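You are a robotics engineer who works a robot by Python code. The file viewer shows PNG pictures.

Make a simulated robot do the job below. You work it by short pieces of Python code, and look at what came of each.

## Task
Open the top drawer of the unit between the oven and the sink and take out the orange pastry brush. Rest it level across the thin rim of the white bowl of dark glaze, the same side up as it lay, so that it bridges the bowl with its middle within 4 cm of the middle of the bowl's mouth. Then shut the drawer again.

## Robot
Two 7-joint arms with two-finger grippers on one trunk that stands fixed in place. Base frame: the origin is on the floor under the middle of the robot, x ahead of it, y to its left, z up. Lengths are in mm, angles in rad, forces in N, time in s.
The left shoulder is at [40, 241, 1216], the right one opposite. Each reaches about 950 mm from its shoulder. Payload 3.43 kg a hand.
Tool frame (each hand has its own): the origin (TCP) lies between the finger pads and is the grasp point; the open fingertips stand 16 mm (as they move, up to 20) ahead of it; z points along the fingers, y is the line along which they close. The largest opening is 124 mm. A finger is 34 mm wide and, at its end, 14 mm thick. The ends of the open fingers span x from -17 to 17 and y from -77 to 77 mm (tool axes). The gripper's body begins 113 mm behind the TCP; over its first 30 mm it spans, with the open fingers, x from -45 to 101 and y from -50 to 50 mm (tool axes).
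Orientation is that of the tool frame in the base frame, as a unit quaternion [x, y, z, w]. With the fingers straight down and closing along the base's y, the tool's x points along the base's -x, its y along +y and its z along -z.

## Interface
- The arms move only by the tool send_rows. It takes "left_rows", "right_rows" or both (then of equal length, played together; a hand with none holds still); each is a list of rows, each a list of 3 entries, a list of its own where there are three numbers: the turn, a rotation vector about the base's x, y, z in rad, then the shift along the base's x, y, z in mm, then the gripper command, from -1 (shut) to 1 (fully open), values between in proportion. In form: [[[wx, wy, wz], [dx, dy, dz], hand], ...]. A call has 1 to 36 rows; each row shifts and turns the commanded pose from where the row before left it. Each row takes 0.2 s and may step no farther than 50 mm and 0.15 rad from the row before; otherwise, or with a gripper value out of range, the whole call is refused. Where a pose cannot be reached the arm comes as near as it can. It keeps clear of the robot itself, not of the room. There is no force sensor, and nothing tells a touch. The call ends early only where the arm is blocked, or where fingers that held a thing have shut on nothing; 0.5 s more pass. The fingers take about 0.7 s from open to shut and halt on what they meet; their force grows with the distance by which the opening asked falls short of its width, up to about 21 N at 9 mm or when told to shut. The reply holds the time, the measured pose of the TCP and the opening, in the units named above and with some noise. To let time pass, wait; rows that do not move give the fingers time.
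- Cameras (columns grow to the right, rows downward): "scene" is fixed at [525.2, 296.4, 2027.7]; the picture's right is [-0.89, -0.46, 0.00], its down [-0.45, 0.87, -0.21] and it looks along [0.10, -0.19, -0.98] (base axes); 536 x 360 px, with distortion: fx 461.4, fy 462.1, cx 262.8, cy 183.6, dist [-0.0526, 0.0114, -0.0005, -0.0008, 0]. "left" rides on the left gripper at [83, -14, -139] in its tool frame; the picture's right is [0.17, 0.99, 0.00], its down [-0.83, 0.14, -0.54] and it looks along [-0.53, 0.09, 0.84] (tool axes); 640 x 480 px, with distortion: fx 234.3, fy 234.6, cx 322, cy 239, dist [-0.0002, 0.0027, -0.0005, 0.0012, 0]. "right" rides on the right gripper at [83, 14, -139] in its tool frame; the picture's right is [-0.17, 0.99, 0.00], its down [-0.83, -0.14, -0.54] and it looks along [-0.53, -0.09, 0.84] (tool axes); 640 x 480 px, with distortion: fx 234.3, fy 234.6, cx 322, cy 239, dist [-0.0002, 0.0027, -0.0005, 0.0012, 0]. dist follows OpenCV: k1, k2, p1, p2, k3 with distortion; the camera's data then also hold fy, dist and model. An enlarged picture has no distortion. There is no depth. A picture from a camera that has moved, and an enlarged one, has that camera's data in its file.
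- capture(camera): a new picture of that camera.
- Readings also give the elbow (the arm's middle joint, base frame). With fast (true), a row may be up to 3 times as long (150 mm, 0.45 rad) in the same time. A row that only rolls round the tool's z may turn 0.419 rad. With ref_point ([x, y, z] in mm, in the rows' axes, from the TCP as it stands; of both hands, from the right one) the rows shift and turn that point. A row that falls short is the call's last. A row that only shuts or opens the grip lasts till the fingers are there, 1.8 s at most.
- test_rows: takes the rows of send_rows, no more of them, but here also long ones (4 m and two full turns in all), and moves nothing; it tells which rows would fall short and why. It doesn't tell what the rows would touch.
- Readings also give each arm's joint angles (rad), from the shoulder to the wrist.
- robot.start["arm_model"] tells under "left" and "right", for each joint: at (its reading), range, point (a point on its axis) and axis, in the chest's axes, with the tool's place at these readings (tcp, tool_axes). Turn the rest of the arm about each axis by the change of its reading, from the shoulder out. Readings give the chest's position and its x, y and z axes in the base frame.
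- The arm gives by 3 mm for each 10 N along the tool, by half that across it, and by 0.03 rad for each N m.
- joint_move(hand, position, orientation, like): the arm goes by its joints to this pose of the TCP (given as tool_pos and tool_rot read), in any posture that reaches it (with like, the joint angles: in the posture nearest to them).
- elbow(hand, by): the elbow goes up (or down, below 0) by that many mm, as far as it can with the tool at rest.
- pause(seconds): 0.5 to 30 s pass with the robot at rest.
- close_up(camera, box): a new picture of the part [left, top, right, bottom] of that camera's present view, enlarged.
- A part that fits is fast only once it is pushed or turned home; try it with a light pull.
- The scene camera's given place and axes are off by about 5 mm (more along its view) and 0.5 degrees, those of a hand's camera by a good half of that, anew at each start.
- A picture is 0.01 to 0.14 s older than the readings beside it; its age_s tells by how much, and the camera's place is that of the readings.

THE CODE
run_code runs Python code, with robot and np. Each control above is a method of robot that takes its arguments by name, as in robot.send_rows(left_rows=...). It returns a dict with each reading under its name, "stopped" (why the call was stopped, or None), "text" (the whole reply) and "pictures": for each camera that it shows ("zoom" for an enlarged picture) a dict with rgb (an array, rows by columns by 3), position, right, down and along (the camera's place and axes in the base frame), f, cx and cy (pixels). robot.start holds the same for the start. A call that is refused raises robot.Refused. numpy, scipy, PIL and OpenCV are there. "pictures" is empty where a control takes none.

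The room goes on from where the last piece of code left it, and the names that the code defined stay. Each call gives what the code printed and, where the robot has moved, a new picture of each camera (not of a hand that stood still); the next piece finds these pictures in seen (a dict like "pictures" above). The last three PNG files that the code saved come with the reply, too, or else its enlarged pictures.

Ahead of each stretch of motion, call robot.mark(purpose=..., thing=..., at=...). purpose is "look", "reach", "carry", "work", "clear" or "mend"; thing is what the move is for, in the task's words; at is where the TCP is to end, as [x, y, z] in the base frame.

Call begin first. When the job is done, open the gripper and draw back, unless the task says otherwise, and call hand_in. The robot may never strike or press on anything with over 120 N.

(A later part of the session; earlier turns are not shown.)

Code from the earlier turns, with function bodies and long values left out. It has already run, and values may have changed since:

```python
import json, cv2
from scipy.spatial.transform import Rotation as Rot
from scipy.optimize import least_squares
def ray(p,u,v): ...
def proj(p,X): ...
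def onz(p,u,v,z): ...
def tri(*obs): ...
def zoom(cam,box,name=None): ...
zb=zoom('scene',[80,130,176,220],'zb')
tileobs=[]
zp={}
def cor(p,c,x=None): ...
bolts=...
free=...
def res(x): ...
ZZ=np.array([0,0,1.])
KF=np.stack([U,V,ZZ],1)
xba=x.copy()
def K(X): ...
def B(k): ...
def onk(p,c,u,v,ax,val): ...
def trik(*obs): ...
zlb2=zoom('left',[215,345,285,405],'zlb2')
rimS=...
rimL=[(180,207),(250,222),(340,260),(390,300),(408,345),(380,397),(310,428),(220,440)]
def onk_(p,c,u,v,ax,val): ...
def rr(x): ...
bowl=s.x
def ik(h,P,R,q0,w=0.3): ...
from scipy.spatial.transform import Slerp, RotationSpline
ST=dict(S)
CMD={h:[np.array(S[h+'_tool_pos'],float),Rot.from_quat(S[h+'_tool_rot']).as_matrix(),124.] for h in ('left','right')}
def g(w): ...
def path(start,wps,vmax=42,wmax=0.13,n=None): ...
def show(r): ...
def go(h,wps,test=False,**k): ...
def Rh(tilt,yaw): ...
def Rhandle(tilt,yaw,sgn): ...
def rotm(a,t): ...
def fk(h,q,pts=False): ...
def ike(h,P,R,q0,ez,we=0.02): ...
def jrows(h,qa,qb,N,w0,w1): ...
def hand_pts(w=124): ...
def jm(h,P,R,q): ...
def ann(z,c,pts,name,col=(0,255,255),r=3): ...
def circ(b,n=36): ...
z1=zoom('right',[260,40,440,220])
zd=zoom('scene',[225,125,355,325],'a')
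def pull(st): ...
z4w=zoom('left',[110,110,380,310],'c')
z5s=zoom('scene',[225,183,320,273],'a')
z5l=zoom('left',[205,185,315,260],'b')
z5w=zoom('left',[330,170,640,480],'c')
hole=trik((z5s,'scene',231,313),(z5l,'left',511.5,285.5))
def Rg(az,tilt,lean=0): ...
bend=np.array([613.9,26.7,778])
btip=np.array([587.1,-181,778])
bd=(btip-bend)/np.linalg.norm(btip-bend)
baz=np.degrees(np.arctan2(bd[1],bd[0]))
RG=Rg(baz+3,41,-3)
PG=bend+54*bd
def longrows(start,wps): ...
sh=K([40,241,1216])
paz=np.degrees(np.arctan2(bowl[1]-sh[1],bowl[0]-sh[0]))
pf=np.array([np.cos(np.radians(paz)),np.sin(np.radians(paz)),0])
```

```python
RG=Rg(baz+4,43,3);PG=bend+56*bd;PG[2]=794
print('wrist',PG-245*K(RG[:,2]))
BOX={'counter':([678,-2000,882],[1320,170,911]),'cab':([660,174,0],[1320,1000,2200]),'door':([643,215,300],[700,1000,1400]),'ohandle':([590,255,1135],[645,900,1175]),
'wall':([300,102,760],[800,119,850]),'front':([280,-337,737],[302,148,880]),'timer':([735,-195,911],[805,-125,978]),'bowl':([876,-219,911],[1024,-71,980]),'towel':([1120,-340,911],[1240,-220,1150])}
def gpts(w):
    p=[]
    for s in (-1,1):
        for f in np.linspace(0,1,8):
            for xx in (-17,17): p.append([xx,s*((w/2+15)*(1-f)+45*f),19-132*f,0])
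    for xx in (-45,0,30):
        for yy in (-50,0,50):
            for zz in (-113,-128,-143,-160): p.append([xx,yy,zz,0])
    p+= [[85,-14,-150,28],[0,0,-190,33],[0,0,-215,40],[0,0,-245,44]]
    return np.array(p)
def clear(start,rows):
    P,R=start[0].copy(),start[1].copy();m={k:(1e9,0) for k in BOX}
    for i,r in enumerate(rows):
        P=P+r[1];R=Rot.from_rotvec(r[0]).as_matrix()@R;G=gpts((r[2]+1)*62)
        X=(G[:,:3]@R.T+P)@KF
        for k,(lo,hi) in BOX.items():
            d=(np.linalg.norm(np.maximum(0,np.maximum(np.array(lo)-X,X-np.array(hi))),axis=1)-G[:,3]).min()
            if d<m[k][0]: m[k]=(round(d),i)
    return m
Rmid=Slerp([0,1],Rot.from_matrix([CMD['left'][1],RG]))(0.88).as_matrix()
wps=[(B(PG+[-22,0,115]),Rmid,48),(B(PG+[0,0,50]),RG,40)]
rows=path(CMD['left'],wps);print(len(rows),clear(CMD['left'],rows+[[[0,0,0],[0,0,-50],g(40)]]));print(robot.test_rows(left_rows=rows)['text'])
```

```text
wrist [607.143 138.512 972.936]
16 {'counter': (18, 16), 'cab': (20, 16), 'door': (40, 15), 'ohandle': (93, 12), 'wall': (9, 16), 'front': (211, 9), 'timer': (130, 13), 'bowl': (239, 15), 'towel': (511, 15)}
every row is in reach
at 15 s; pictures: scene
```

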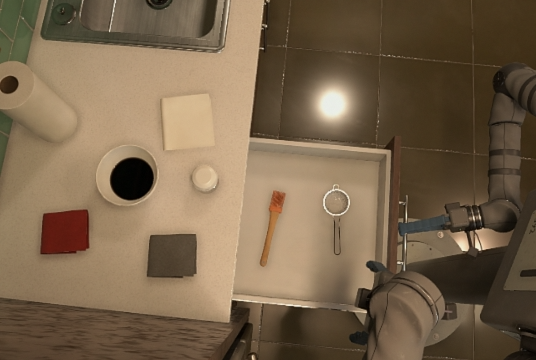

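```python
robot.mark(purpose='reach',thing='orange pastry brush',at=B(PG).round(1).tolist())
r=go('left',wps)
z7=zoom('left',[240,130,420,330],'a')
z7s=zoom('scene',[200,170,340,360],'b')
```

```text
t 19.1 stopped None
left K [607.8 -28.3 843.4] err [ 1.1  0.5 -0.6] rot err [-0.002  0.002  0.001] grip 38.6 q [0.684, 0.883, -0.84, 1.641, -1.901, 1.173, -1.182] elbow [ 391.  391. 1031.]
right K [ 245.3 -105.7  804. ] err [ 2.3 -0.7  0.5] rot err [-0.002  0.    -0.002] grip 5.7 q [0.585, 0.653, -2.096, 2.292, -0.538, -1.604, -2.564] elbow [  17. -488.  952.]
at 19 s; pictures: scene, left, a.png, b.png
```

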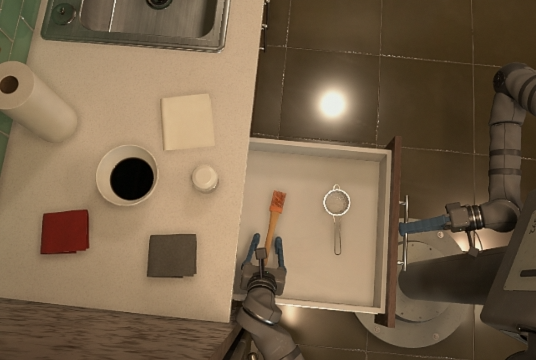

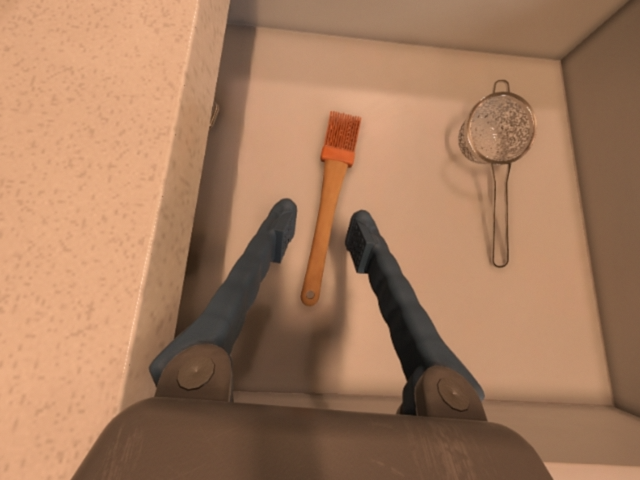

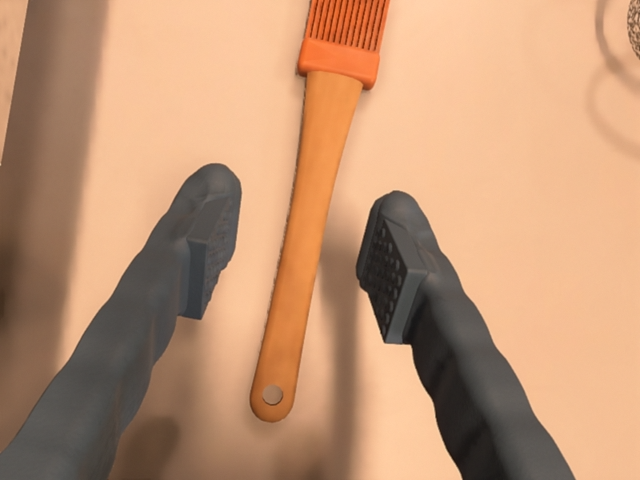

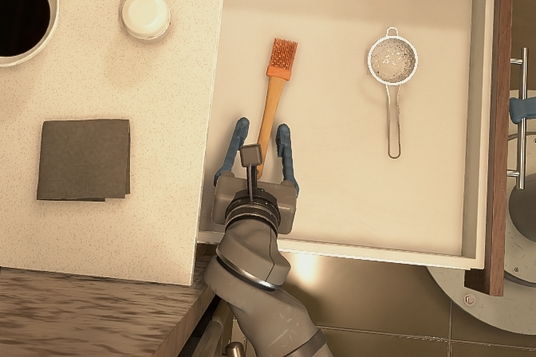

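```python
print('hole',trik((z7,'left',272.5,394),(z5l,'left',511.5,285.5)),trik((z7,'left',272.5,394),(z5l,'left',511.5,285.5),(z5s,'scene',231,313)))
z8=zoom('left',[290,95,400,180],'a')
z9=zoom('left',[465,40,590,135],'b')
z9s=zoom('scene',[320,135,410,200],'c')
P7=dict(seen);ST7=dict(ST)
```

```text
hole (array([610.9,  17.2, 782.8]), [0.2, 0.2]) (array([611.9,  16.6, 781.4]), [1.2, 0.6, 1.5])
at 19 s; pictures: a.png, b.png, c.png
```

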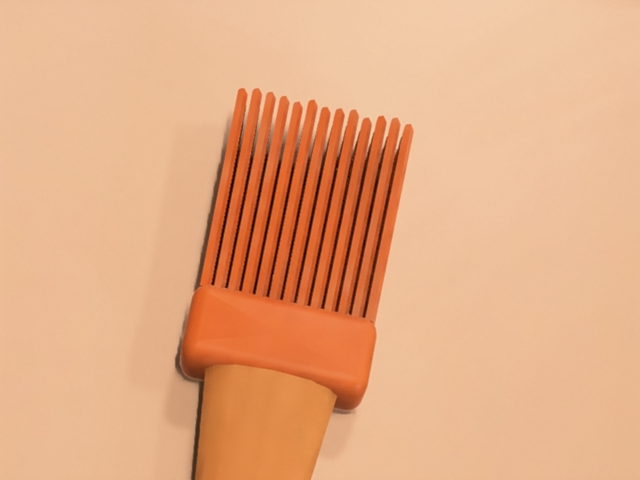

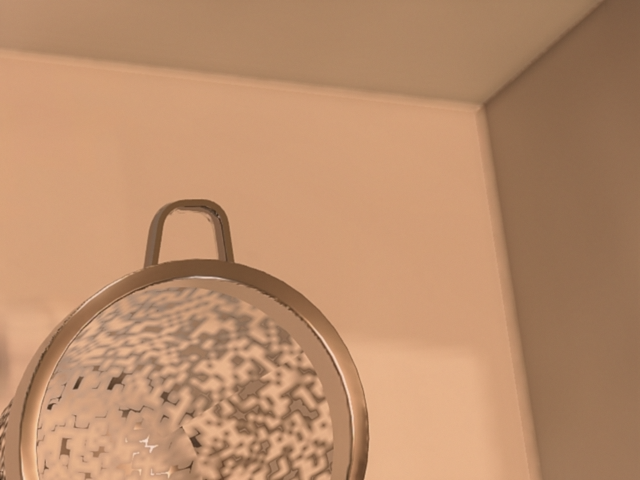

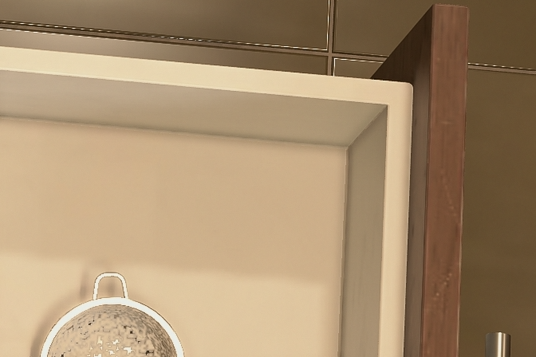

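```python
print('floor corner',trik((z9,'left',482,105),(z9s,'scene',348,147)))
print('strainer loop',trik((z9,'left',192,204),(z9s,'scene',110,274)))
print('bristle tips',trik((z8,'left',242,90),(z5s,'scene',271,29.5)),trik((z8,'left',408,126),(z5s,'scene',319,39)))
z10=zoom('left',[470,240,640,440],'a')
z10s=zoom('scene',[228,215,318,275],'b')
z10t=zoom('scene',[315,235,405,330],'c')
```

```text
floor corner (array([ 310.7, -294.2,  768.2]), [1.4, 1.4])
strainer loop (array([ 434.5, -205.2,  813.1]), [1.4, 1.4])
bristle tips (array([ 602.4, -182.2,  776. ]), [1.6, 1.6]) (array([ 568.7, -178.5,  775.3]), [1.3, 1.3])
at 19 s; pictures: a.png, b.png, c.png
```

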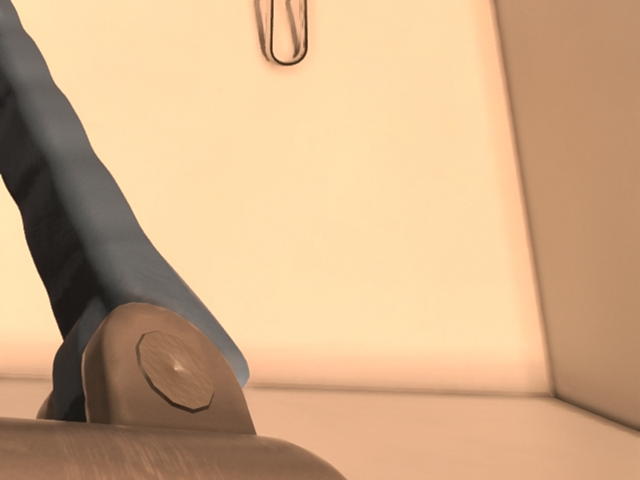

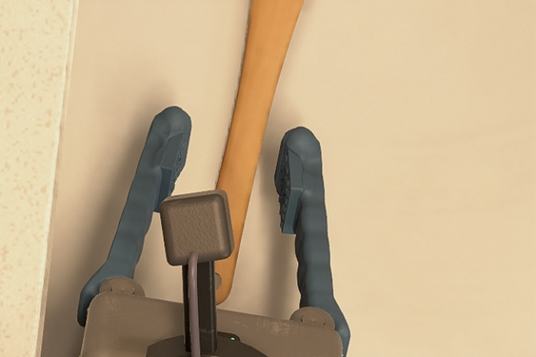

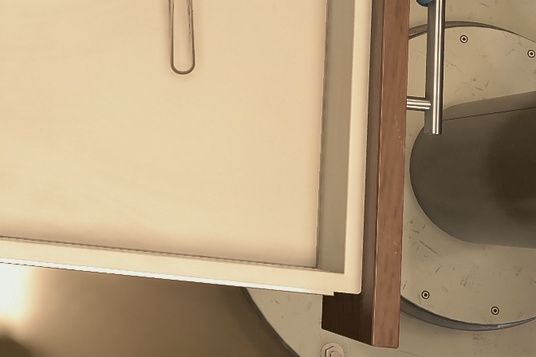

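```python
free2=dict(free)
free2['hR']=free['hR']+[('right',z1,270,448)];free2['hL']=free['hL']+[('right',z1,218,43)]
free2.update({'hole':[('left',z7,272.5,394),('left',z5l,511.5,285.5),('scene',z5s,231,313)],
'fcorner':[('left',z9,482,105),('scene',z9s,348,147)],
'sloop':[('left',z9,192,204),('scene',z9s,110,274)],
'send':[('left',z10,288,64),('scene',z10t,182.5,72.5)],
'bt1':[('left',z8,242,90),('scene',z5s,271,29.5)],'bt2':[('left',z8,408,126),('scene',z5s,319,39)]})
names2=list(free2)
R7=Rot.from_quat(ST7['left_tool_rot']).as_matrix();T7=np.array(ST7['left_tool_pos'])
pads=[(206,240,1,-1),(409,269,1,1),(201,319,-1,-1),(386,341,-1,1)]
def res2(x):
    C={'scene':x[:6],'left':x[6:12],'right':x[12:18]}
    e=x[-10:]
    def cc(z,c):
        xx=C[c].copy()
        if c=='left' and z['position'][0]>400: xx[:3]+=e[4:7]
        if c=='right' and z['position'][2]<1200: xx[:3]+=e[7:10]
        return cor(z,c,xx)
    r=[x[:3]/0.007,x[3:6]/np.array([5,5,8]),x[6:9]/0.004,x[9:12]/2.5,x[12:15]/0.004,x[15:18]/2.5,e[4:]/0.003,[(e[2]-20)/0.8,(e[1]-16)/2]]
    gx,gy,th,pit,gz,br,bz=x[18:25]
    U=np.array([np.cos(th),np.sin(th),0]);V=np.array([-np.sin(th),np.cos(th),0])
    r.append([gz/2])
    for c,z,u,v,ij in tileobs: r.append((proj(cc(z,c),np.array([gx,gy,gz])+pit*(ij[0]*U+ij[1]*V))[0]-[u,v])/0.8)
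    for c,u,v,a in bolts:
        a=np.radians(a)+e[0];r.append((proj(cc(zp[c],c),np.array([br*np.cos(a),br*np.sin(a),bz]))[0]-[u,v])/1.0)
    for i,n in enumerate(names2):
        for c,z,u,v in free2[n]: r.append((proj(cc(z,c),x[25+3*i:28+3*i])[0]-[u,v])/1.2)
    for u,v,sx,sy in pads: r.append((proj(cc(z7,'left'),T7+R7@np.array([sx*e[1],sy*e[2],e[3]]))[0]-[u,v])/2)
    return np.concatenate(r)
X0=np.concatenate([xba[:25]]+[tri(*[(cor(o[1],o[0]),)+o[2:] for o in free2[n]])[0] for n in names2]+[[xba[-1],16,20,-18,0,0,0,0,0,0]])
s=least_squares(res2,X0,x_scale='jac',loss='soft_l1',f_scale=2);x=s.x
print(np.sqrt(np.mean(s.fun**2)),np.abs(s.fun).max(),s.fun[-8:]);print(x[:18].reshape(3,6));print(x[-10:])
sd=np.sqrt(np.diag(np.linalg.inv(s.jac.T@s.jac)))
for i,n in enumerate(names2): print(n,(x[25+3*i:28+3*i]@KF).round(1),sd[25+3*i:28+3*i].round(1))
xba2=x.copy()
```

```text
0.7655531767251552 6.62023931425995 [ 0.518  0.333 -0.438 -0.41  -0.26  -0.061 -0.546  0.426]
[[ 0.006 -0.007  0.002 -0.112  1.877  2.461]
 [ 0.004 -0.     0.005 -0.288 -0.75   0.03 ]
 [ 0.002  0.001  0.     3.044 -3.765  0.093]]
[ -0.164  12.253  25.296 -21.722   0.001  -0.003  -0.001   0.      0.001
  -0.   ]
hR [ 678.8 -195.3  805. ] [1.3 0.8 1.3]
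hL [679.3   5.3 807.4] [0.9 1.1 1.3]
bR [ 677.3 -195.1  392.6] [1.7 1.  3.7]
bL [677.2   4.9 395.4] [1.4 1.1 3.5]
3R [ 678.  -195.4  516. ] [1.5 1.  2.9]
2R [ 678.1 -195.4  661. ] [1.5 1.  2.6]
2L [678.4   5.3 661.6] [1.5 1.1 3.4]
corner [677.2 169.1 909.5] [0.9 0.9 1.2]
cornerlow [677.2 169.3 881.3] [0.9 0.9 1.3]
cl1 [771.3  71.6 919.9] [1.1 0.9 1.2]
cl2 [880.5  83.2 922.8] [1.3 1.  1.3]
hole [612.5  15.7 777.7] [0.6 0.6 1.7]
fcorner [ 311.2 -295.   766.4] [0.8 1.2 2.1]
sloop [ 435.  -205.9  811.7] [0.6 1.  1.7]
send [414.3 -23.6 767.3] [1.2 0.9 2.2]
bt1 [ 602.8 -181.6  777.4] [0.7 1.3 2.4]
bt2 [ 569.6 -178.5  775.8] [0.5 1.4 2.4]
at 19 s; pictures: none, as the robot has not moved
```

```python
COR={'scene':x[:6].copy(),'left':x[6:12].copy(),'right':x[12:18].copy()};COR['left'][:3]+=0.7*x[-6:-3]
print(onk(z7,'left',272.5,394,2,778),onk(z7,'left',270,421,2,776),onk(z7,'left',300,250,2,777),onk(z7,'left',335,74,2,778))
bend=np.array([613.4,26.5,778]);PG=bend+58*bd;PG[2]=791
r=go('left',[(B(PG),RG,36)],n=5)
z11=zoom('left',[240,170,420,305],'a')
```

```text
[612.3  15.8 778. ] [612.5  26.2 776. ] [604.9 -42.6 777. ] [ 594.2 -122.3  778. ]
t 20.6 stopped None
left K [606.8 -31.2 791.6] err [ 0.8 -0.1  0.6] rot err [-0.001  0.003 -0.004] grip 35.8 q [0.63, 0.829, -0.86, 1.548, -1.887, 1.1, -1.251] elbow [ 384.  380. 1015.]
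right K [ 245.2 -105.8  804. ] err [ 2.2 -0.8  0.5] rot err [-0.002  0.    -0.002] grip 5.7 q [0.585, 0.653, -2.096, 2.292, -0.538, -1.604, -2.564] elbow [  17. -488.  952.]
at 21 s; pictures: scene, left, a.png
```

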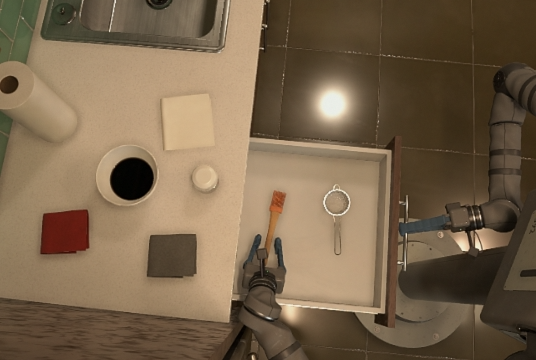

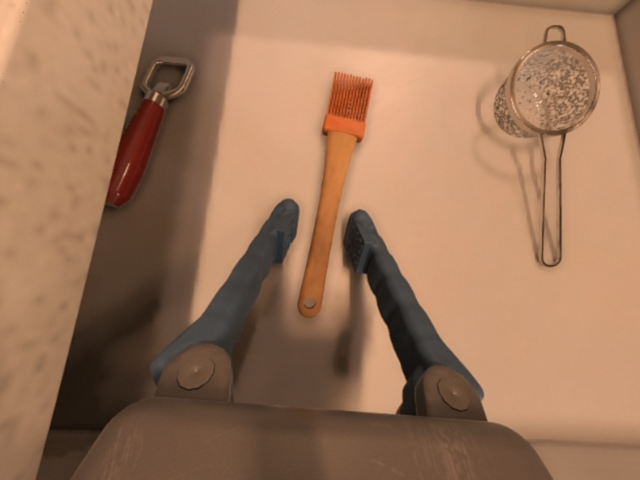

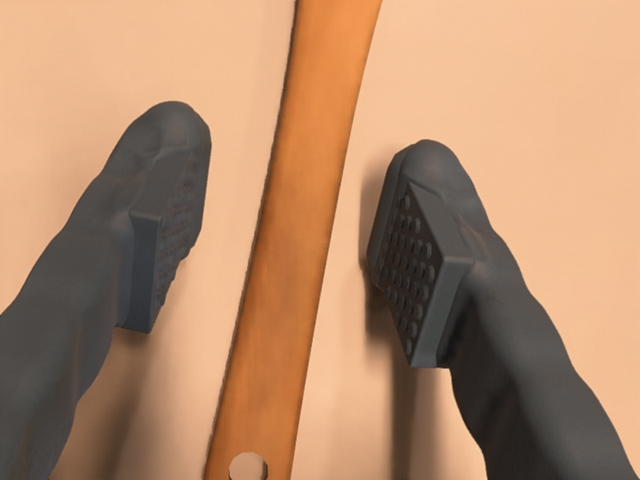

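```python
z12=zoom('left',[295,60,395,150],'a')
z12w=zoom('left',[480,0,640,120],'b')
z12e=zoom('left',[510,230,590,290],'c')
P12=dict(seen);ST12=dict(ST)
print(onk(z11,'left',248,470,2,778))
```

```text
[610.4  13.6 778. ]
at 21 s; pictures: a.png, b.png, c.png
```

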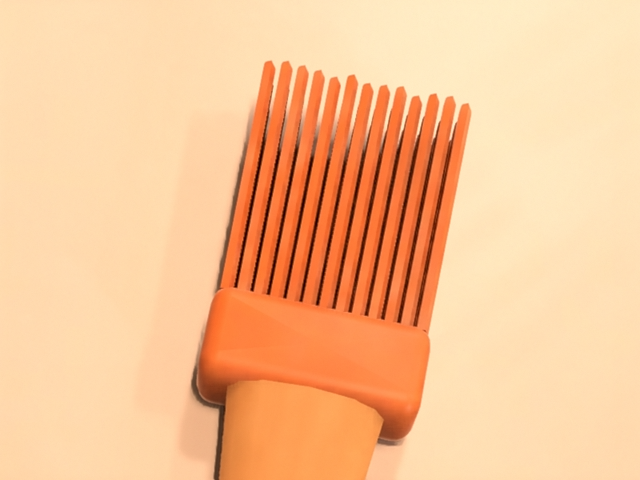

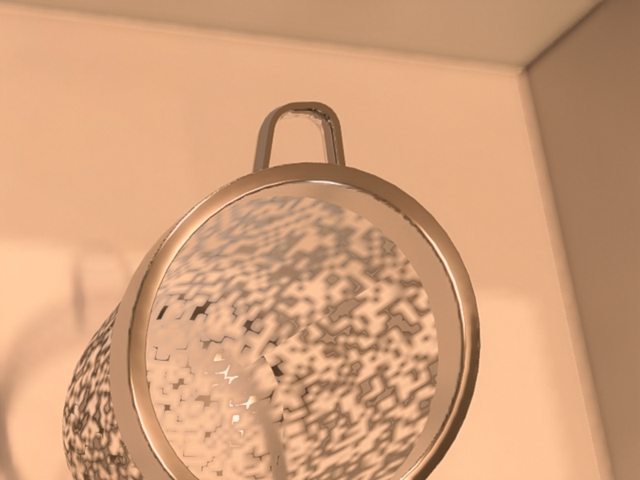

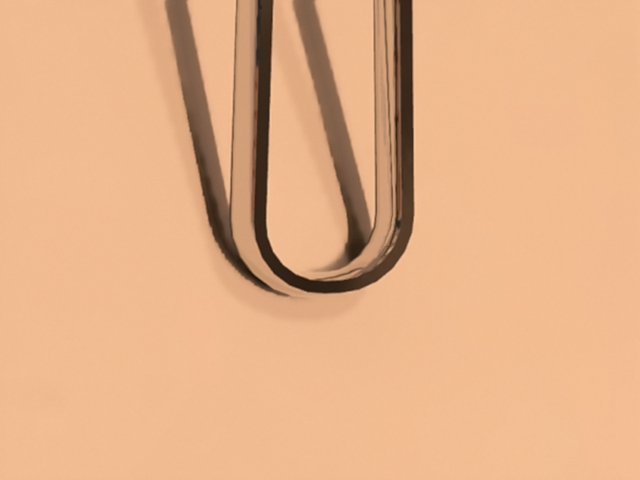

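```python
print('send',trik((z12e,'left',330,287),(z10,'left',288,64)),trik((z12e,'left',330,287),(z10,'left',288,64),(z10t,'scene',182.5,72.5)))
print('fcorner',trik((z12w,'left',525,69),(z9,'left',482,105)),trik((z12w,'left',525,69),(z9,'left',482,105),(z9s,'scene',348,147)))
print('bt1',trik((z12,'left',269,63),(z8,'left',242,90)),trik((z12,'left',269,63),(z8,'left',242,90),(z5s,'scene',271,29.5)))
print('bt2',trik((z12,'left',465,105),(z8,'left',408,126)))
for zz in (772,776,780):
    print(zz,[np.linalg.norm(onk_(a,c,*p,2,zz)-onk_(b,c,*q,2,zz)).round(1) for a,b,c,p,q in ((z11,z12,'left',(248,470),(269,63)),(z7,z8,'left',(272.5,394),(242,90)),(z5s,z5s,'scene',(231,313),(271,29.5)))])
```

```text
send (array([419.9, -23.5, 774.1]), [1.1, 1.1]) (array([414.6, -24.2, 768.8]), [1.2, 1.2, 0.1])
fcorner (array([ 313.9, -292.4,  768.8]), [0.2, 0.2]) (array([ 311.3, -294.8,  767. ]), [0.3, 0.3, 0.1])
bt1 (array([ 602.2, -176.4,  783.6]), [0.7, 0.7]) (array([ 602.4, -181.2,  778.6]), [1.2, 0.5, 1.0])
bt2 (array([ 570.9, -170.6,  785.4]), [0.5, 0.5])
772 [np.float64(202.9), np.float64(202.3), np.float64(197.9)]
776 [np.float64(198.4), np.float64(198.8), np.float64(197.2)]
780 [np.float64(193.8), np.float64(195.3), np.float64(196.6)]
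at 21 s; pictures: none, as the robot has not moved
```

```python
r=robot.send_rows(left_rows=[[[0,0,0],B([-1.5,0,-1.5]).tolist(),g(26)],[[0,0,0],[0,0,0],g(16)],[[0,0,0],[0,0,0],-1]])
CMD['left']=[CMD['left'][0]+B([-1.5,0,-1.5]),RG,0];show(r)
z13=zoom('left',[220,60,440,325],'a');ST13=dict(ST)
z13s=zoom('scene',[225,183,320,273],'b')
```

```text
t 21.5 stopped None
left K [603.5 -31.9 790.3] err [-1.  -0.9  0.8] rot err [-0.001  0.003 -0.004] grip 16.5 q [0.623, 0.833, -0.859, 1.555, -1.888, 1.094, -1.246] elbow [ 381.  380. 1014.]
right K [ 245.2 -105.8  804. ] err [ 2.2 -0.8  0.5] rot err [-0.002  0.    -0.002] grip 5.7 q [0.583, 0.653, -2.096, 2.292, -0.538, -1.604, -2.564] elbow [  17. -488.  952.]
at 22 s; pictures: scene, left, a.png, b.png
```

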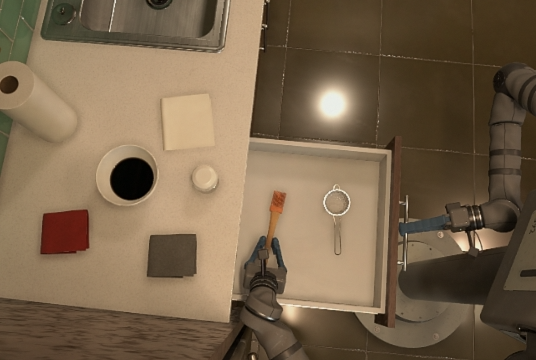

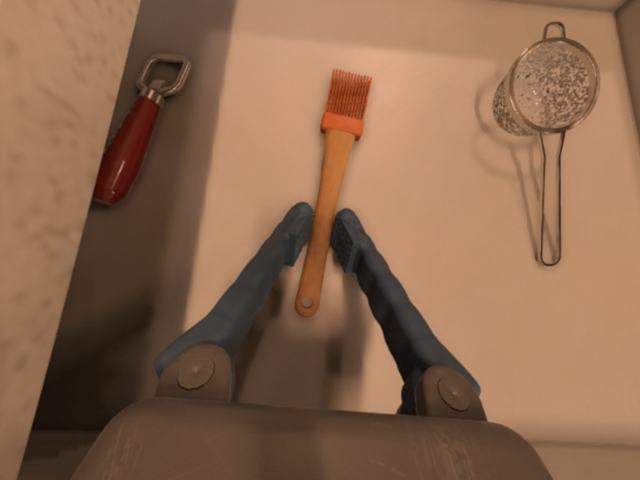

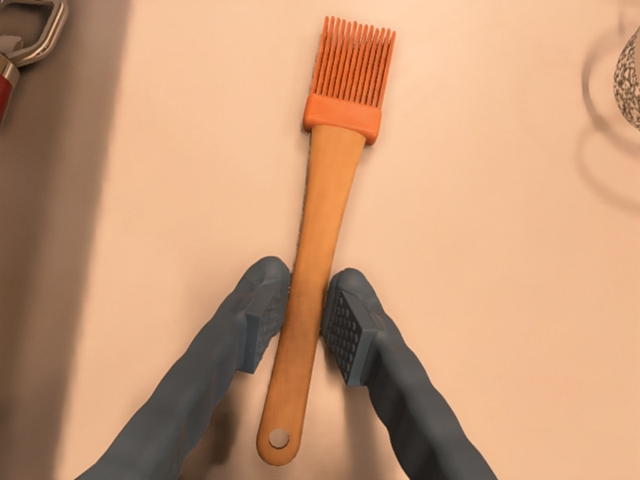

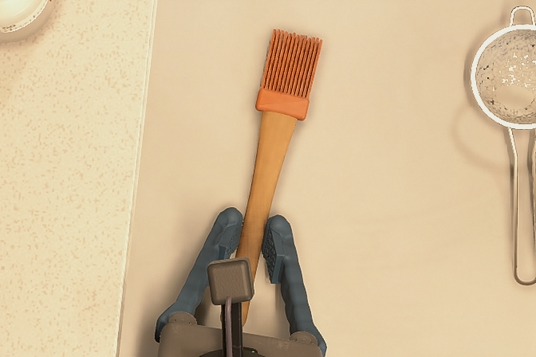

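```python
PP=np.array([bowl[0],bowl[1],1002])-(94-58)*pf
robot.mark(purpose='carry',thing='orange pastry brush',at=B(PP).round(1).tolist())
st=np.array([1,6,14,22,22,14,6.]);dl=B([0,-12,85])
r=robot.send_rows(left_rows=[[[0,0,0],(dl*s/st.sum()).tolist(),-1] for s in st]);CMD['left'][0]=CMD['left'][0]+dl;show(r)
z14=zoom('left',[220,60,440,325],'a');ST14=dict(ST)
z14s=zoom('scene',[225,178,320,268],'b')
```

```text
t 23.4 stopped None
left K [603.6 -43.1 874.6] err [-0.9 -0.1  0.1] rot err [-0.002  0.001 -0.003] grip 16.5 q [0.73, 0.876, -0.834, 1.689, -1.941, 1.222, -1.114] elbow [ 400.  387. 1041.]
right K [ 245.1 -105.7  804. ] err [ 2.1 -0.7  0.5] rot err [-0.002  0.    -0.002] grip 5.7 q [0.583, 0.653, -2.096, 2.292, -0.538, -1.604, -2.564] elbow [  17. -488.  952.]
at 23 s; pictures: scene, left, a.png, b.png
```

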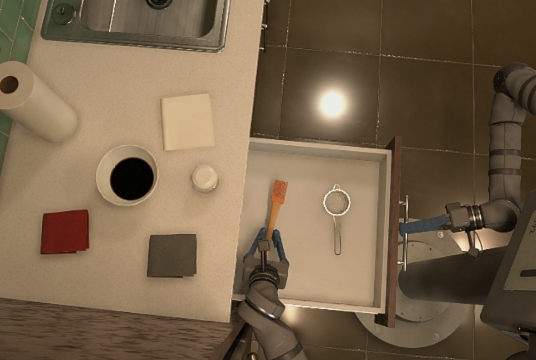

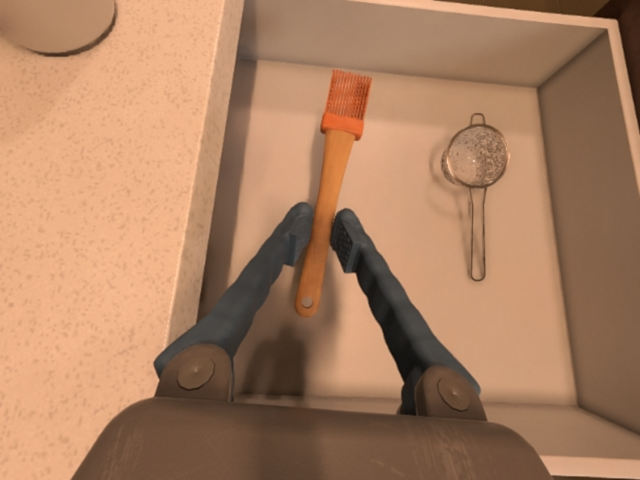

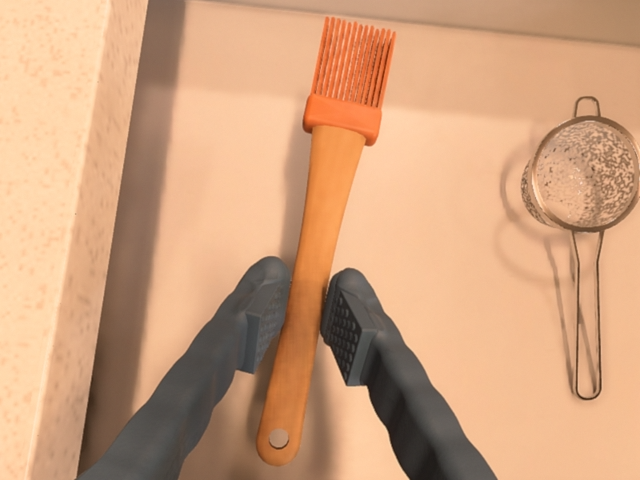

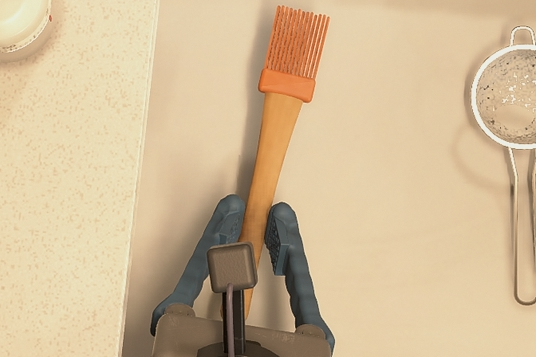

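```python
R13=Rot.from_quat(ST13['left_tool_rot']).as_matrix();T13=np.array(ST13['left_tool_pos'])
bk={n:onk_(z13,'left',*p,2,zz) for n,p,zz in (('end',(276,465),775),('hole',(279,438),777),('fer0',(339,127),777.5),('fer1',(345.5,100),779),('tip',(360,22),777))}
for n in bk: print(n,bk[n].round(1),np.linalg.norm((bk[n]-bk['end'])[:2]).round(1))
BT={n:R13.T@(B(p)-T13) for n,p in bk.items()}
bd2=bk['tip']-bk['end'];bd2[2]=0;bd2/=np.linalg.norm(bd2);baz2=np.degrees(np.arctan2(bd2[1],bd2[0]))
ctr=bk['end']+100*bd2;ctr[2]=768;BT['ctr']=R13.T@(B(ctr)-T13)
def Rz(f): return Rot.from_rotvec([0,0,np.radians(paz+3-baz2)*f]).as_matrix()@RG
RP=Rz(1);PP=np.array([bowl[0]-1,bowl[1]-0.5,979])-K(RP@BT['ctr']);print(PP,np.linalg.norm(PP-245*K(RP[:,2])-sh))
wps=[(B([612,-58,965]),Rz(0.12),0),(B([700,-80,1045]),Rz(0.55),0),(B([835,-112,1048]),Rz(0.95),0),(B(PP+[0,0,22]),RP,0)]
rows=path(CMD['left'],wps,vmax=32,wmax=0.11);print(len(rows),clear(CMD['left'],rows))
P,R=CMD['left'][0].copy(),CMD['left'][1].copy()
for r_ in rows:
    P=P+r_[1];R=Rot.from_rotvec(r_[0]).as_matrix()@R;print(K(P).round(0),K(P+R@BT['tip']).round(0))
print(robot.test_rows(left_rows=rows+[[[0,0,0],[0,0,-25],-1]])['text'])
```

```text
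end [612.3  24.8 775. ] 0.0
hole [611.9  14.3 777. ] 10.5
fer0 [ 593.8 -125.   777.5] 150.9
fer1 [ 591.5 -138.1  779. ] 164.2
tip [ 585.8 -183.5  777. ] 210.0
[ 908.21  -132.091 1001.355] 688.9043332075976
18 {'counter': (39, 0), 'cab': (34, 0), 'door': (58, 0), 'ohandle': (99, 1), 'wall': (95, 0), 'front': (261, 0), 'timer': (45, 13), 'bowl': (17, 17), 'towel': (203, 17)}
[605. -45. 888.] [ 591. -197.  875.]
[606. -49. 915.] [ 599. -202.  902.]
[609. -54. 945.] [ 610. -207.  932.]
[613. -59. 968.] [ 623. -211.  955.]
[621. -63. 988.] [ 647. -213.  975.]
[ 635.  -66. 1008.] [ 676. -213.  994.]
[ 652.  -70. 1024.] [ 708. -212. 1011.]
[ 672.  -74. 1037.] [ 742. -209. 1023.]
[ 692.  -78. 1044.] [ 776. -205. 1030.]
[ 713.  -83. 1046.] [ 810. -201. 1032.]
[ 737.  -89. 1047.] [ 846. -196. 1033.]
[ 763.  -95. 1047.] [ 883. -190. 1034.]
[ 791. -101. 1048.] [ 920. -183. 1034.]
[ 820. -108. 1048.] [ 956. -176. 1034.]
[ 847. -115. 1047.] [ 988. -174. 1033.]
[ 874. -123. 1039.] [1017. -178. 1025.]
[ 897. -129. 1029.] [1040. -181. 1015.]
[ 908. -132. 1023.] [1052. -183. 1010.]
every row is in reach
at 23 s; pictures: scene
```

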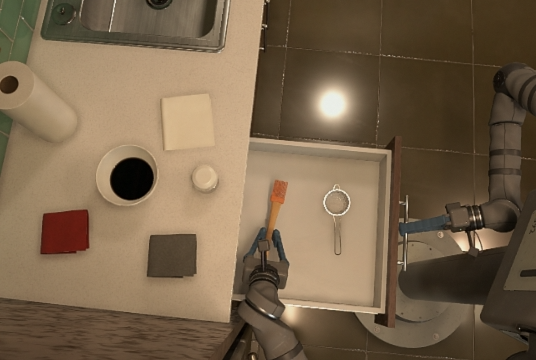

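```python
robot.mark(purpose='carry',thing='orange pastry brush',at=B(PP).round(1).tolist())
r=go('left',wps,vmax=32,wmax=0.11)
z15=zoom('left',[220,60,440,325],'a');ST15=dict(ST)
z15s=zoom('scene',[70,130,200,220],'b')
z15r=zoom('right',[425,140,505,205],'c')
```

```text
t 27.7 stopped None
left K [ 908.1 -131.1 1026.8] err [-0.1  1.   3.4] rot err [-0.005 -0.001 -0.003] grip 16.5 q [1.508, 0.208, -1.403, 0.59, -2.468, 1.134, 0.272] elbow [ 481.  115. 1198.]
right K [ 245.2 -105.6  804. ] err [ 2.2 -0.6  0.5] rot err [-0.004  0.002 -0.001] grip 5.7 q [0.583, 0.653, -2.096, 2.292, -0.538, -1.604, -2.566] elbow [  17. -483.  953.]
at 28 s; pictures: scene, left, a.png, b.png, c.png
```

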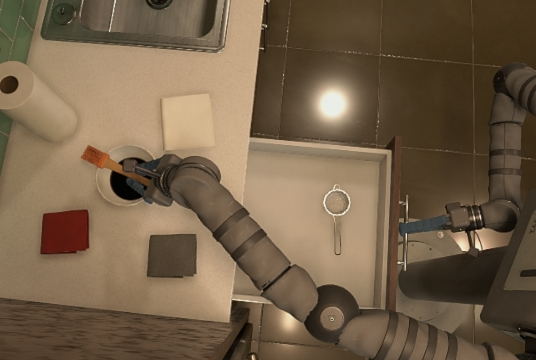

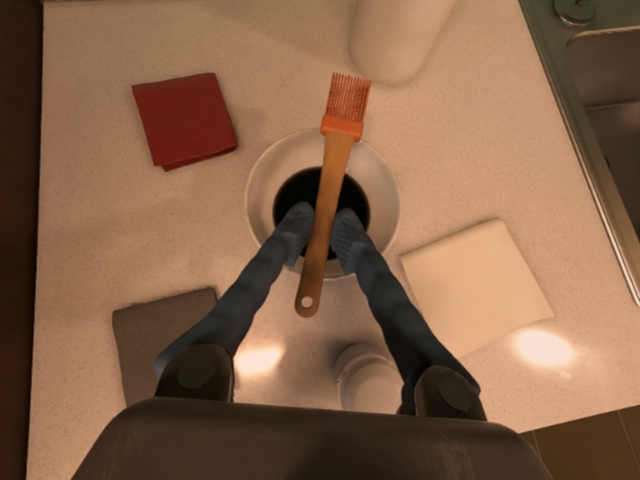

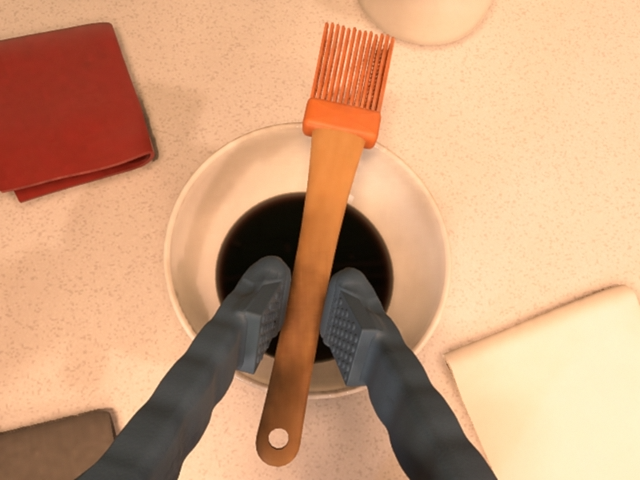

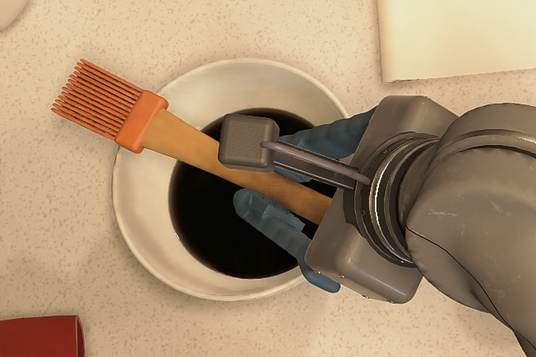

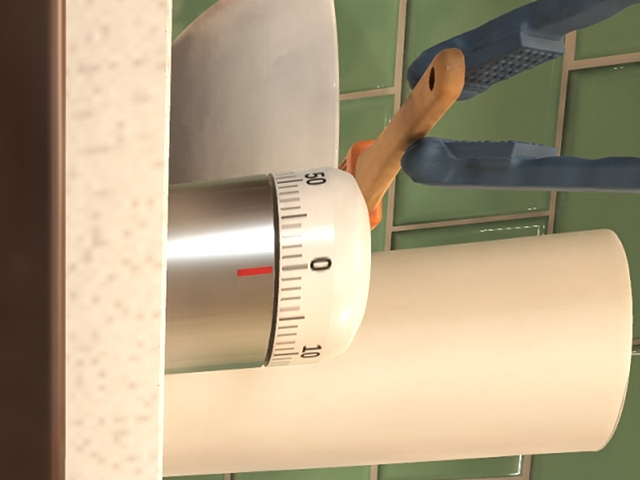

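```python
rim2=[(167,255),(178,203),(215,155),(280,126),(395,156),(432,205),(447,260),(437,315),(412,354),(335,394),(270,387),(185,320)]
rimobs=[(zb,'scene',(a+.5)/3-.5,(b+.5)/3-.5) for a,b in rimS]+[(zlb2,'left',a,b) for a,b in rimL]+[(z15,'left',a,b) for a,b in rim2]
s=least_squares(rr,bowl,loss='soft_l1');print(s.x,s.fun.round(1));bowl2=s.x
rimobs=[(z15,'left',a,b) for a,b in rim2]
s=least_squares(lambda y:rr([*y,bowl2[3]]),bowl[:3]);print('left only',s.x,s.fun.round(1))
print('rim near edge from right cam',onk(z15r,'right',339,120,0,880))
print('hole',trik((z15,'left',278.5,438),(z15r,'right',432,78)),'end',trik((z15,'left',276,465),(z15r,'right',455,70)))
print('tips',trik((z15,'left',326,23),(z15s,'scene',52,107)),trik((z15,'left',393,38),(z15s,'scene',80,60)))
print('tips z14',trik((z14,'left',327,17),(z14s,'scene',278.5,6)),trik((z14,'left',394,32),(z14s,'scene',329,16)),K(ST14['left_tool_pos']))
print('tips z13',trik((z13,'left',327,16),(z13s,'scene',274,29.5)),trik((z13,'left',394,31),(z13s,'scene',322,39)),K(ST13['left_tool_pos']))
R15=Rot.from_quat(ST15['left_tool_rot']).as_matrix();T15=np.array(ST15['left_tool_pos'])
for n in BT: print(n,K(T15+R15@BT[n]).round(1))
piv=BT['end']+(BT['tip']-BT['end'])*58/210
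for dg in (0,-1,-2,-3):
    Rr=Rot.from_rotvec([0,np.radians(dg),0]).as_matrix()
    X=[T15+R15@(piv+Rr@(BT[n]-piv)) for n in ('tip','fer1','hole')]
    print(dg,proj(cor(z15,'left'),np.array(X)).round(1).tolist(),round(X[0][2],1))
def shift(a,b,box):
    l,t,r_,b_=box;f=lambda z:cv2.resize((z['rgb'][...,0].astype(np.float32)-z['rgb'][...,2])/(z['rgb'][...,0]+1.).astype(np.float32),None,fx=4,fy=4)
    m=cv2.matchTemplate(f(b)[4*(t-10):4*(b_+10),4*(l-10):4*(r_+10)],f(a)[4*t:4*b_,4*l:4*r_],cv2.TM_CCOEFF_NORMED)
    return np.array(cv2.minMaxLoc(m)[3])/4-10
for zz in (z14,z15): print([shift(z13,zz,bx) for bx in ((315,10,405,50),(298,88,388,150),(252,415,305,468))])
```

```text
[ 949.578 -144.578  977.224   72.237] [ 1.3  1.7 -0.8  1.7  1.1  1.1  0.2 -0.9 -2.9 -0.4 -0.8 -0.4  1.2  0.
 -0.8 -0.3 -0.5 -0.5 -0.9  0.6  1.2  2.1  2.8  3.1  1.6 -0.8 -0.9 -0.9
 -0.5 -0.3 -1.5 -0.3]
left only [ 950.883 -143.773  978.826] [-0.2  0.1  0.4  0.6  0.2 -1.2 -0.5  0.1  0.8  1.  -0.6 -0.8]
rim near edge from right cam [ 880.  -127.1  979.1]
hole (array([ 863.9, -114.4, 1004.5]), [0.9, 0.9]) end (array([ 854.3, -111.9, 1009.4]), [0.9, 0.9])
tips (array([1049.9, -167.4, 1014.4]), [1.3, 1.3]) (array([1040.1, -198.2, 1012.2]), [0.6, 0.6])
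tips z14 (array([ 601.3, -193.4,  861.7]), [0.5, 0.5]) (array([ 568.1, -190.3,  860.1]), [0.8, 0.8]) [603.588 -43.133 874.6  ]
tips z13 (array([ 601.7, -181.3,  780.4]), [0.5, 0.5]) (array([ 568.4, -178.3,  778.6]), [1.0, 1.0]) [603.497 -31.879 790.3  ]
end [ 854.8 -109.8 1011.4]
hole [ 865.  -112.7 1013.4]
fer0 [ 996.7 -161.4 1014.1]
fer1 [1009.  -166.6 1015.6]
tip [1051.9 -182.3 1013.7]
ctr [ 948.7 -144.3 1004.6]
0 [[358.1, 17.5], [343.3, 96.4], [275.9, 437.7]] 1013.7
-1 [[356.8, 22.3], [342.5, 99.1], [276.0, 437.8]] 1011.1
-2 [[355.6, 27.0], [341.8, 101.9], [276.1, 437.9]] 1008.4
-3 [[354.4, 31.7], [341.0, 104.6], [276.3, 437.9]] 1005.8
[array([0.25, 0.25]), array([0.25, 0.25]), array([-0.25,  0.  ])]
[array([-0.75,  6.  ]), array([-0.5 ,  3.25]), array([0. , 0.5])]
at 28 s; pictures: none, as the robot has not moved
```

```python
st=np.array([3,6,6,4,2,1.]);dl=B([1.5,-0.5,-22])
r=robot.send_rows(left_rows=[[[0,0,0],(dl*s/st.sum()).tolist(),-1] for s in st]);CMD['left'][0]=CMD['left'][0]+dl;show(r)
z16=zoom('left',[220,60,440,325],'a');ST16=dict(ST)
z16s=zoom('scene',[70,130,200,220],'b')
z16r=zoom('right',[445,135,495,175],'c')
print([shift(z13,z16,bx) for bx in ((315,10,405,50),(298,88,388,150),(252,415,305,468))])
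```

```text
t 29.1 stopped None
left K [ 909.2 -131.9 1002.9] err [-0.5  0.7  1.5] rot err [-0.007  0.002 -0.006] grip 16.5 q [1.477, 0.192, -1.4, 0.559, -2.468, 1.089, 0.284] elbow [ 481.  109. 1185.]
right K [ 245.1 -105.7  804. ] err [ 2.1 -0.7  0.5] rot err [-0.004  0.002 -0.001] grip 5.7 q [0.585, 0.653, -2.096, 2.292, -0.538, -1.604, -2.566] elbow [  17. -483.  953.]
[array([-0.75,  5.5 ]), array([-0.5 ,  3.25]), array([0. , 0.5])]
at 29 s; pictures: scene, left, a.png, b.png, c.png
```

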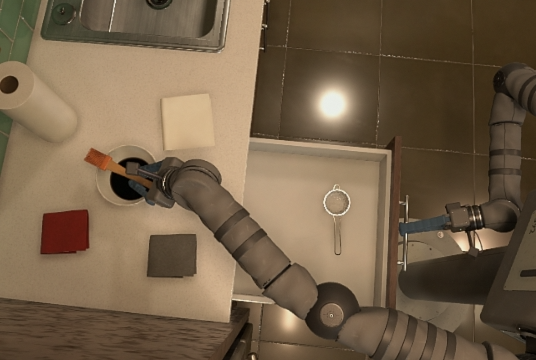

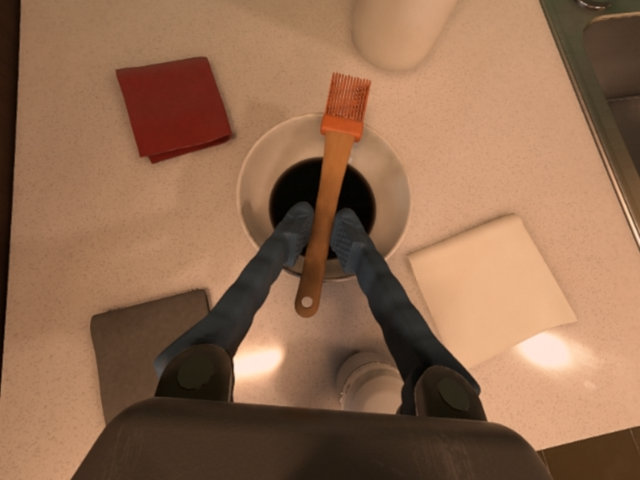

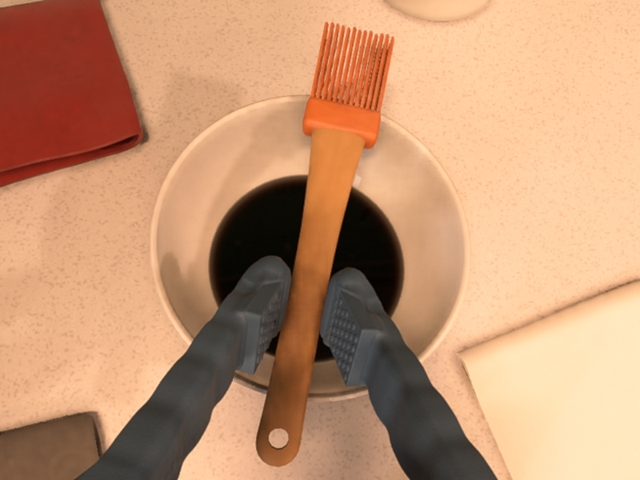

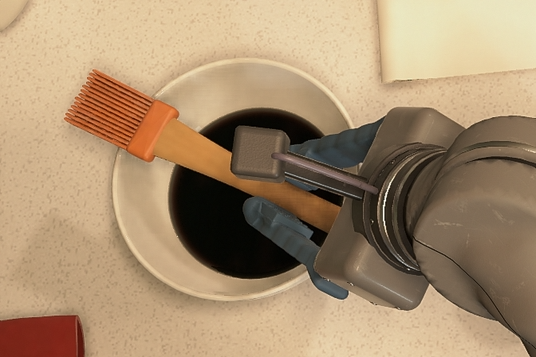

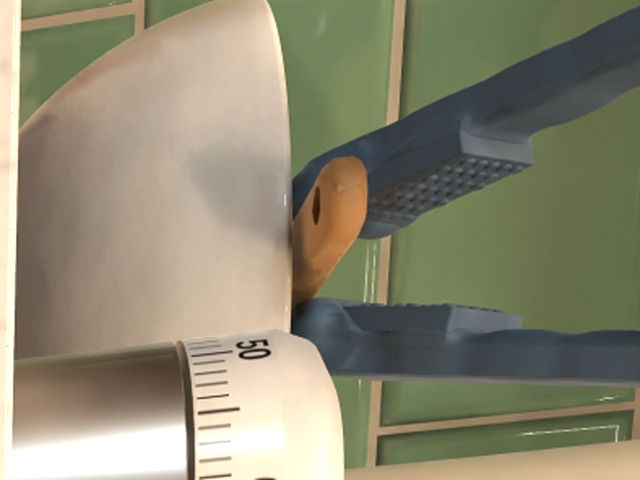

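```python
print('hole underside',trik((z16,'left',278.5,438),(z16r,'right',316.5,206)),'rim',onk(z16r,'right',292,240,0,881))
dl=B([0,0,-3.0])
r=robot.send_rows(left_rows=[[[0,0,0],(dl/2).tolist(),-1]]*2);CMD['left'][0]=CMD['left'][0]+dl;show(r)
z17=zoom('left',[220,60,440,325],'a');ST17=dict(ST)
z17r=zoom('right',[445,135,495,175],'c')
print([shift(z13,z17,bx) for bx in ((315,10,405,50),(298,88,388,150),(252,415,305,468))])
```

```text
hole underside (array([ 865. , -115.3,  981.5]), [0.7, 0.7]) rim [ 881.  -124.1  979.3]
t 30.1 stopped None
left K [ 908.9 -132.9 1000. ] err [-0.8 -0.3  1.6] rot err [-0.006 -0.001 -0.001] grip 16.5 q [1.473, 0.195, -1.401, 0.567, -2.471, 1.086, 0.291] elbow [ 479.  111. 1186.]
right K [ 245.1 -105.7  804. ] err [ 2.1 -0.7  0.5] rot err [-0.004  0.002 -0.001] grip 5.7 q [0.585, 0.653, -2.096, 2.292, -0.538, -1.604, -2.566] elbow [  18. -482.  948.]
[array([-0.25,  1.25]), array([-0.25,  1.  ]), array([0.25, 0.25])]
at 30 s; pictures: scene, a.png, c.png
```

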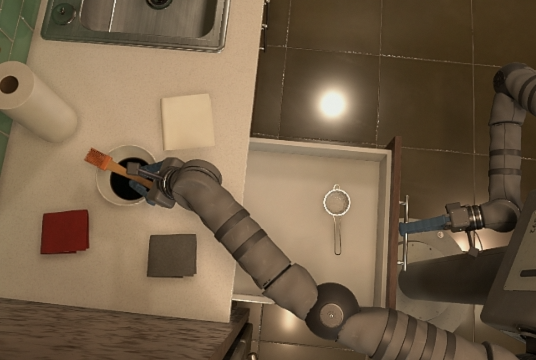

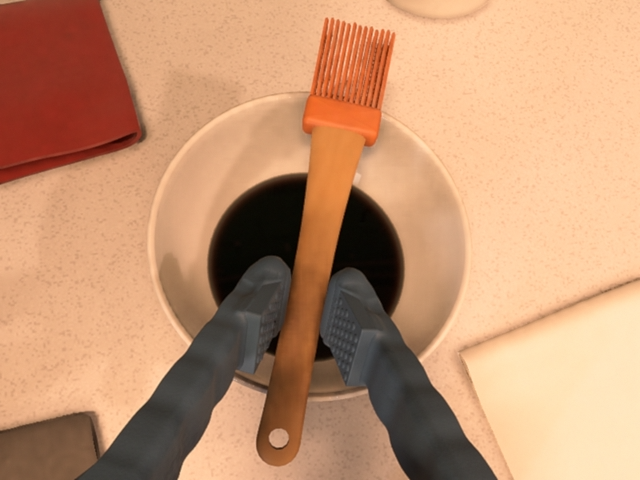

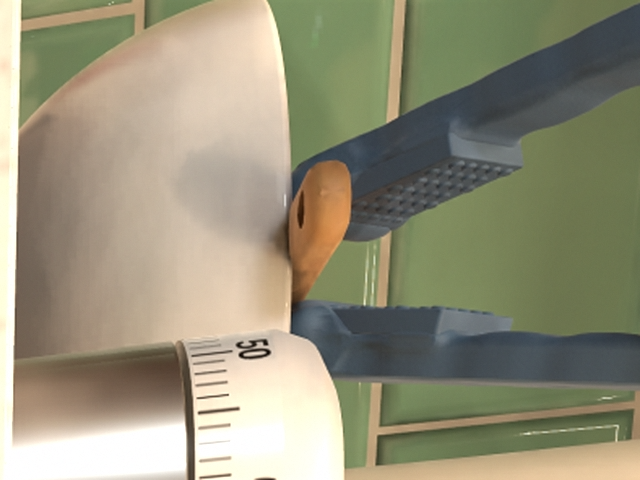

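```python
PC=np.array([735,-45,1110.])
robot.mark(purpose='clear',thing='orange pastry brush',at=B(PC).round(1).tolist())
r=robot.send_rows(left_rows=[[[0,0,0],[0,0,0],g(w)] for w in (14,21,30,40)]);CMD['left'][2]=40;show(r)
z18=zoom('left',[220,60,440,325],'a')
z18r=zoom('right',[445,135,495,175],'c')
```

```text
t 32.2 stopped None
left K [ 909.9 -132.3  998.4] err [0.2 0.3 0. ] rot err [-0.002 -0.002 -0.004] grip 40.0 q [1.47, 0.195, -1.405, 0.565, -2.475, 1.086, 0.293] elbow [ 480.  111. 1181.]
right K [ 245.1 -105.7  804. ] err [ 2.1 -0.7  0.5] rot err [-0.004  0.002 -0.001] grip 5.7 q [0.583, 0.653, -2.096, 2.292, -0.538, -1.604, -2.566] elbow [  18. -482.  948.]
at 32 s; pictures: scene, left, a.png, c.png
```

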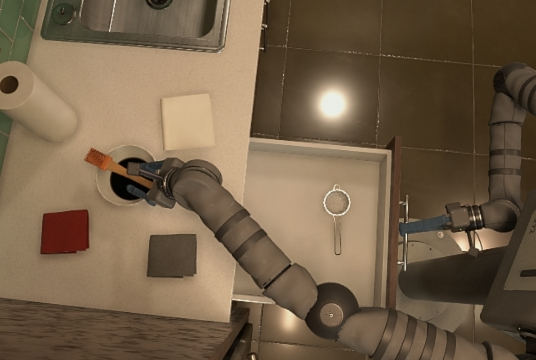

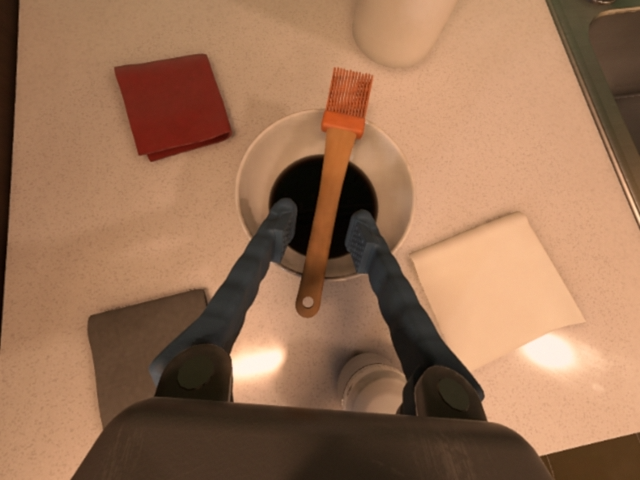

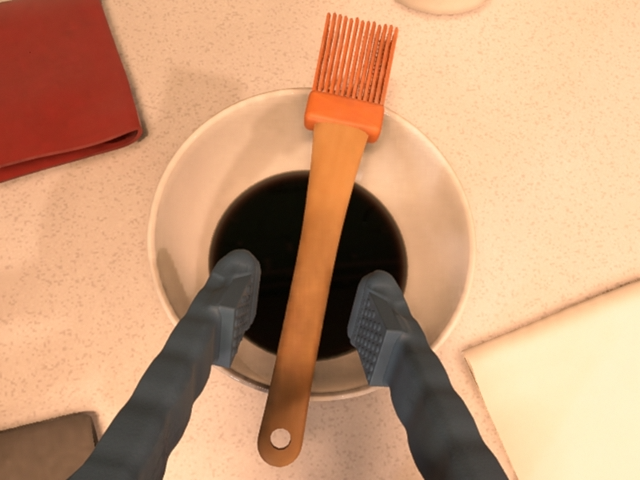

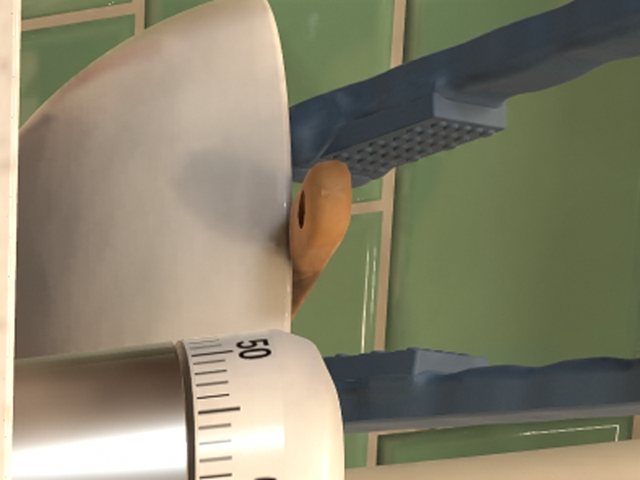

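```python
p0=K(CMD['left'][0]);PC=np.array([770,-65,1110.])
robot.mark(purpose='clear',thing='orange pastry brush',at=B(PC).round(1).tolist())
wps=[(B(p0+[0,0,36]-10*pf),RP,46),(B(PC),RP,124)]
rows=path(CMD['left'],wps,vmax=32);t=robot.test_rows(left_rows=rows)['text'];print(t,clear(CMD['left'],rows))
if 'every row' in t: r=go('left',wps,vmax=32)
z19s=zoom('scene',[70,130,200,220],'a')
z19=zoom('left',[260,70,410,200],'b')
```

```text
every row is in reach {'counter': (73, 0), 'cab': (156, 7), 'door': (196, 7), 'ohandle': (238, 7), 'wall': (256, 7), 'front': (445, 7), 'timer': (72, 0), 'bowl': (4, 0), 'towel': (204, 0)}
t 34.4 stopped None
left K [ 767.7  -67.2 1111.4] err [-2.3 -2.2  1.4] rot err [-0.004 -0.003 -0.   ] grip 123.5 q [1.674, 0.67, -1.522, 1.58, -2.62, 1.573, 0.578] elbow [ 486.  282. 1249.]
right K [ 245.1 -105.7  803.9] err [ 2.1 -0.7  0.4] rot err [ 0.     0.002 -0.002] grip 5.7 q [0.583, 0.653, -2.096, 2.292, -0.538, -1.602, -2.564] elbow [  18. -482.  948.]
at 34 s; pictures: scene, left, a.png, b.png
```

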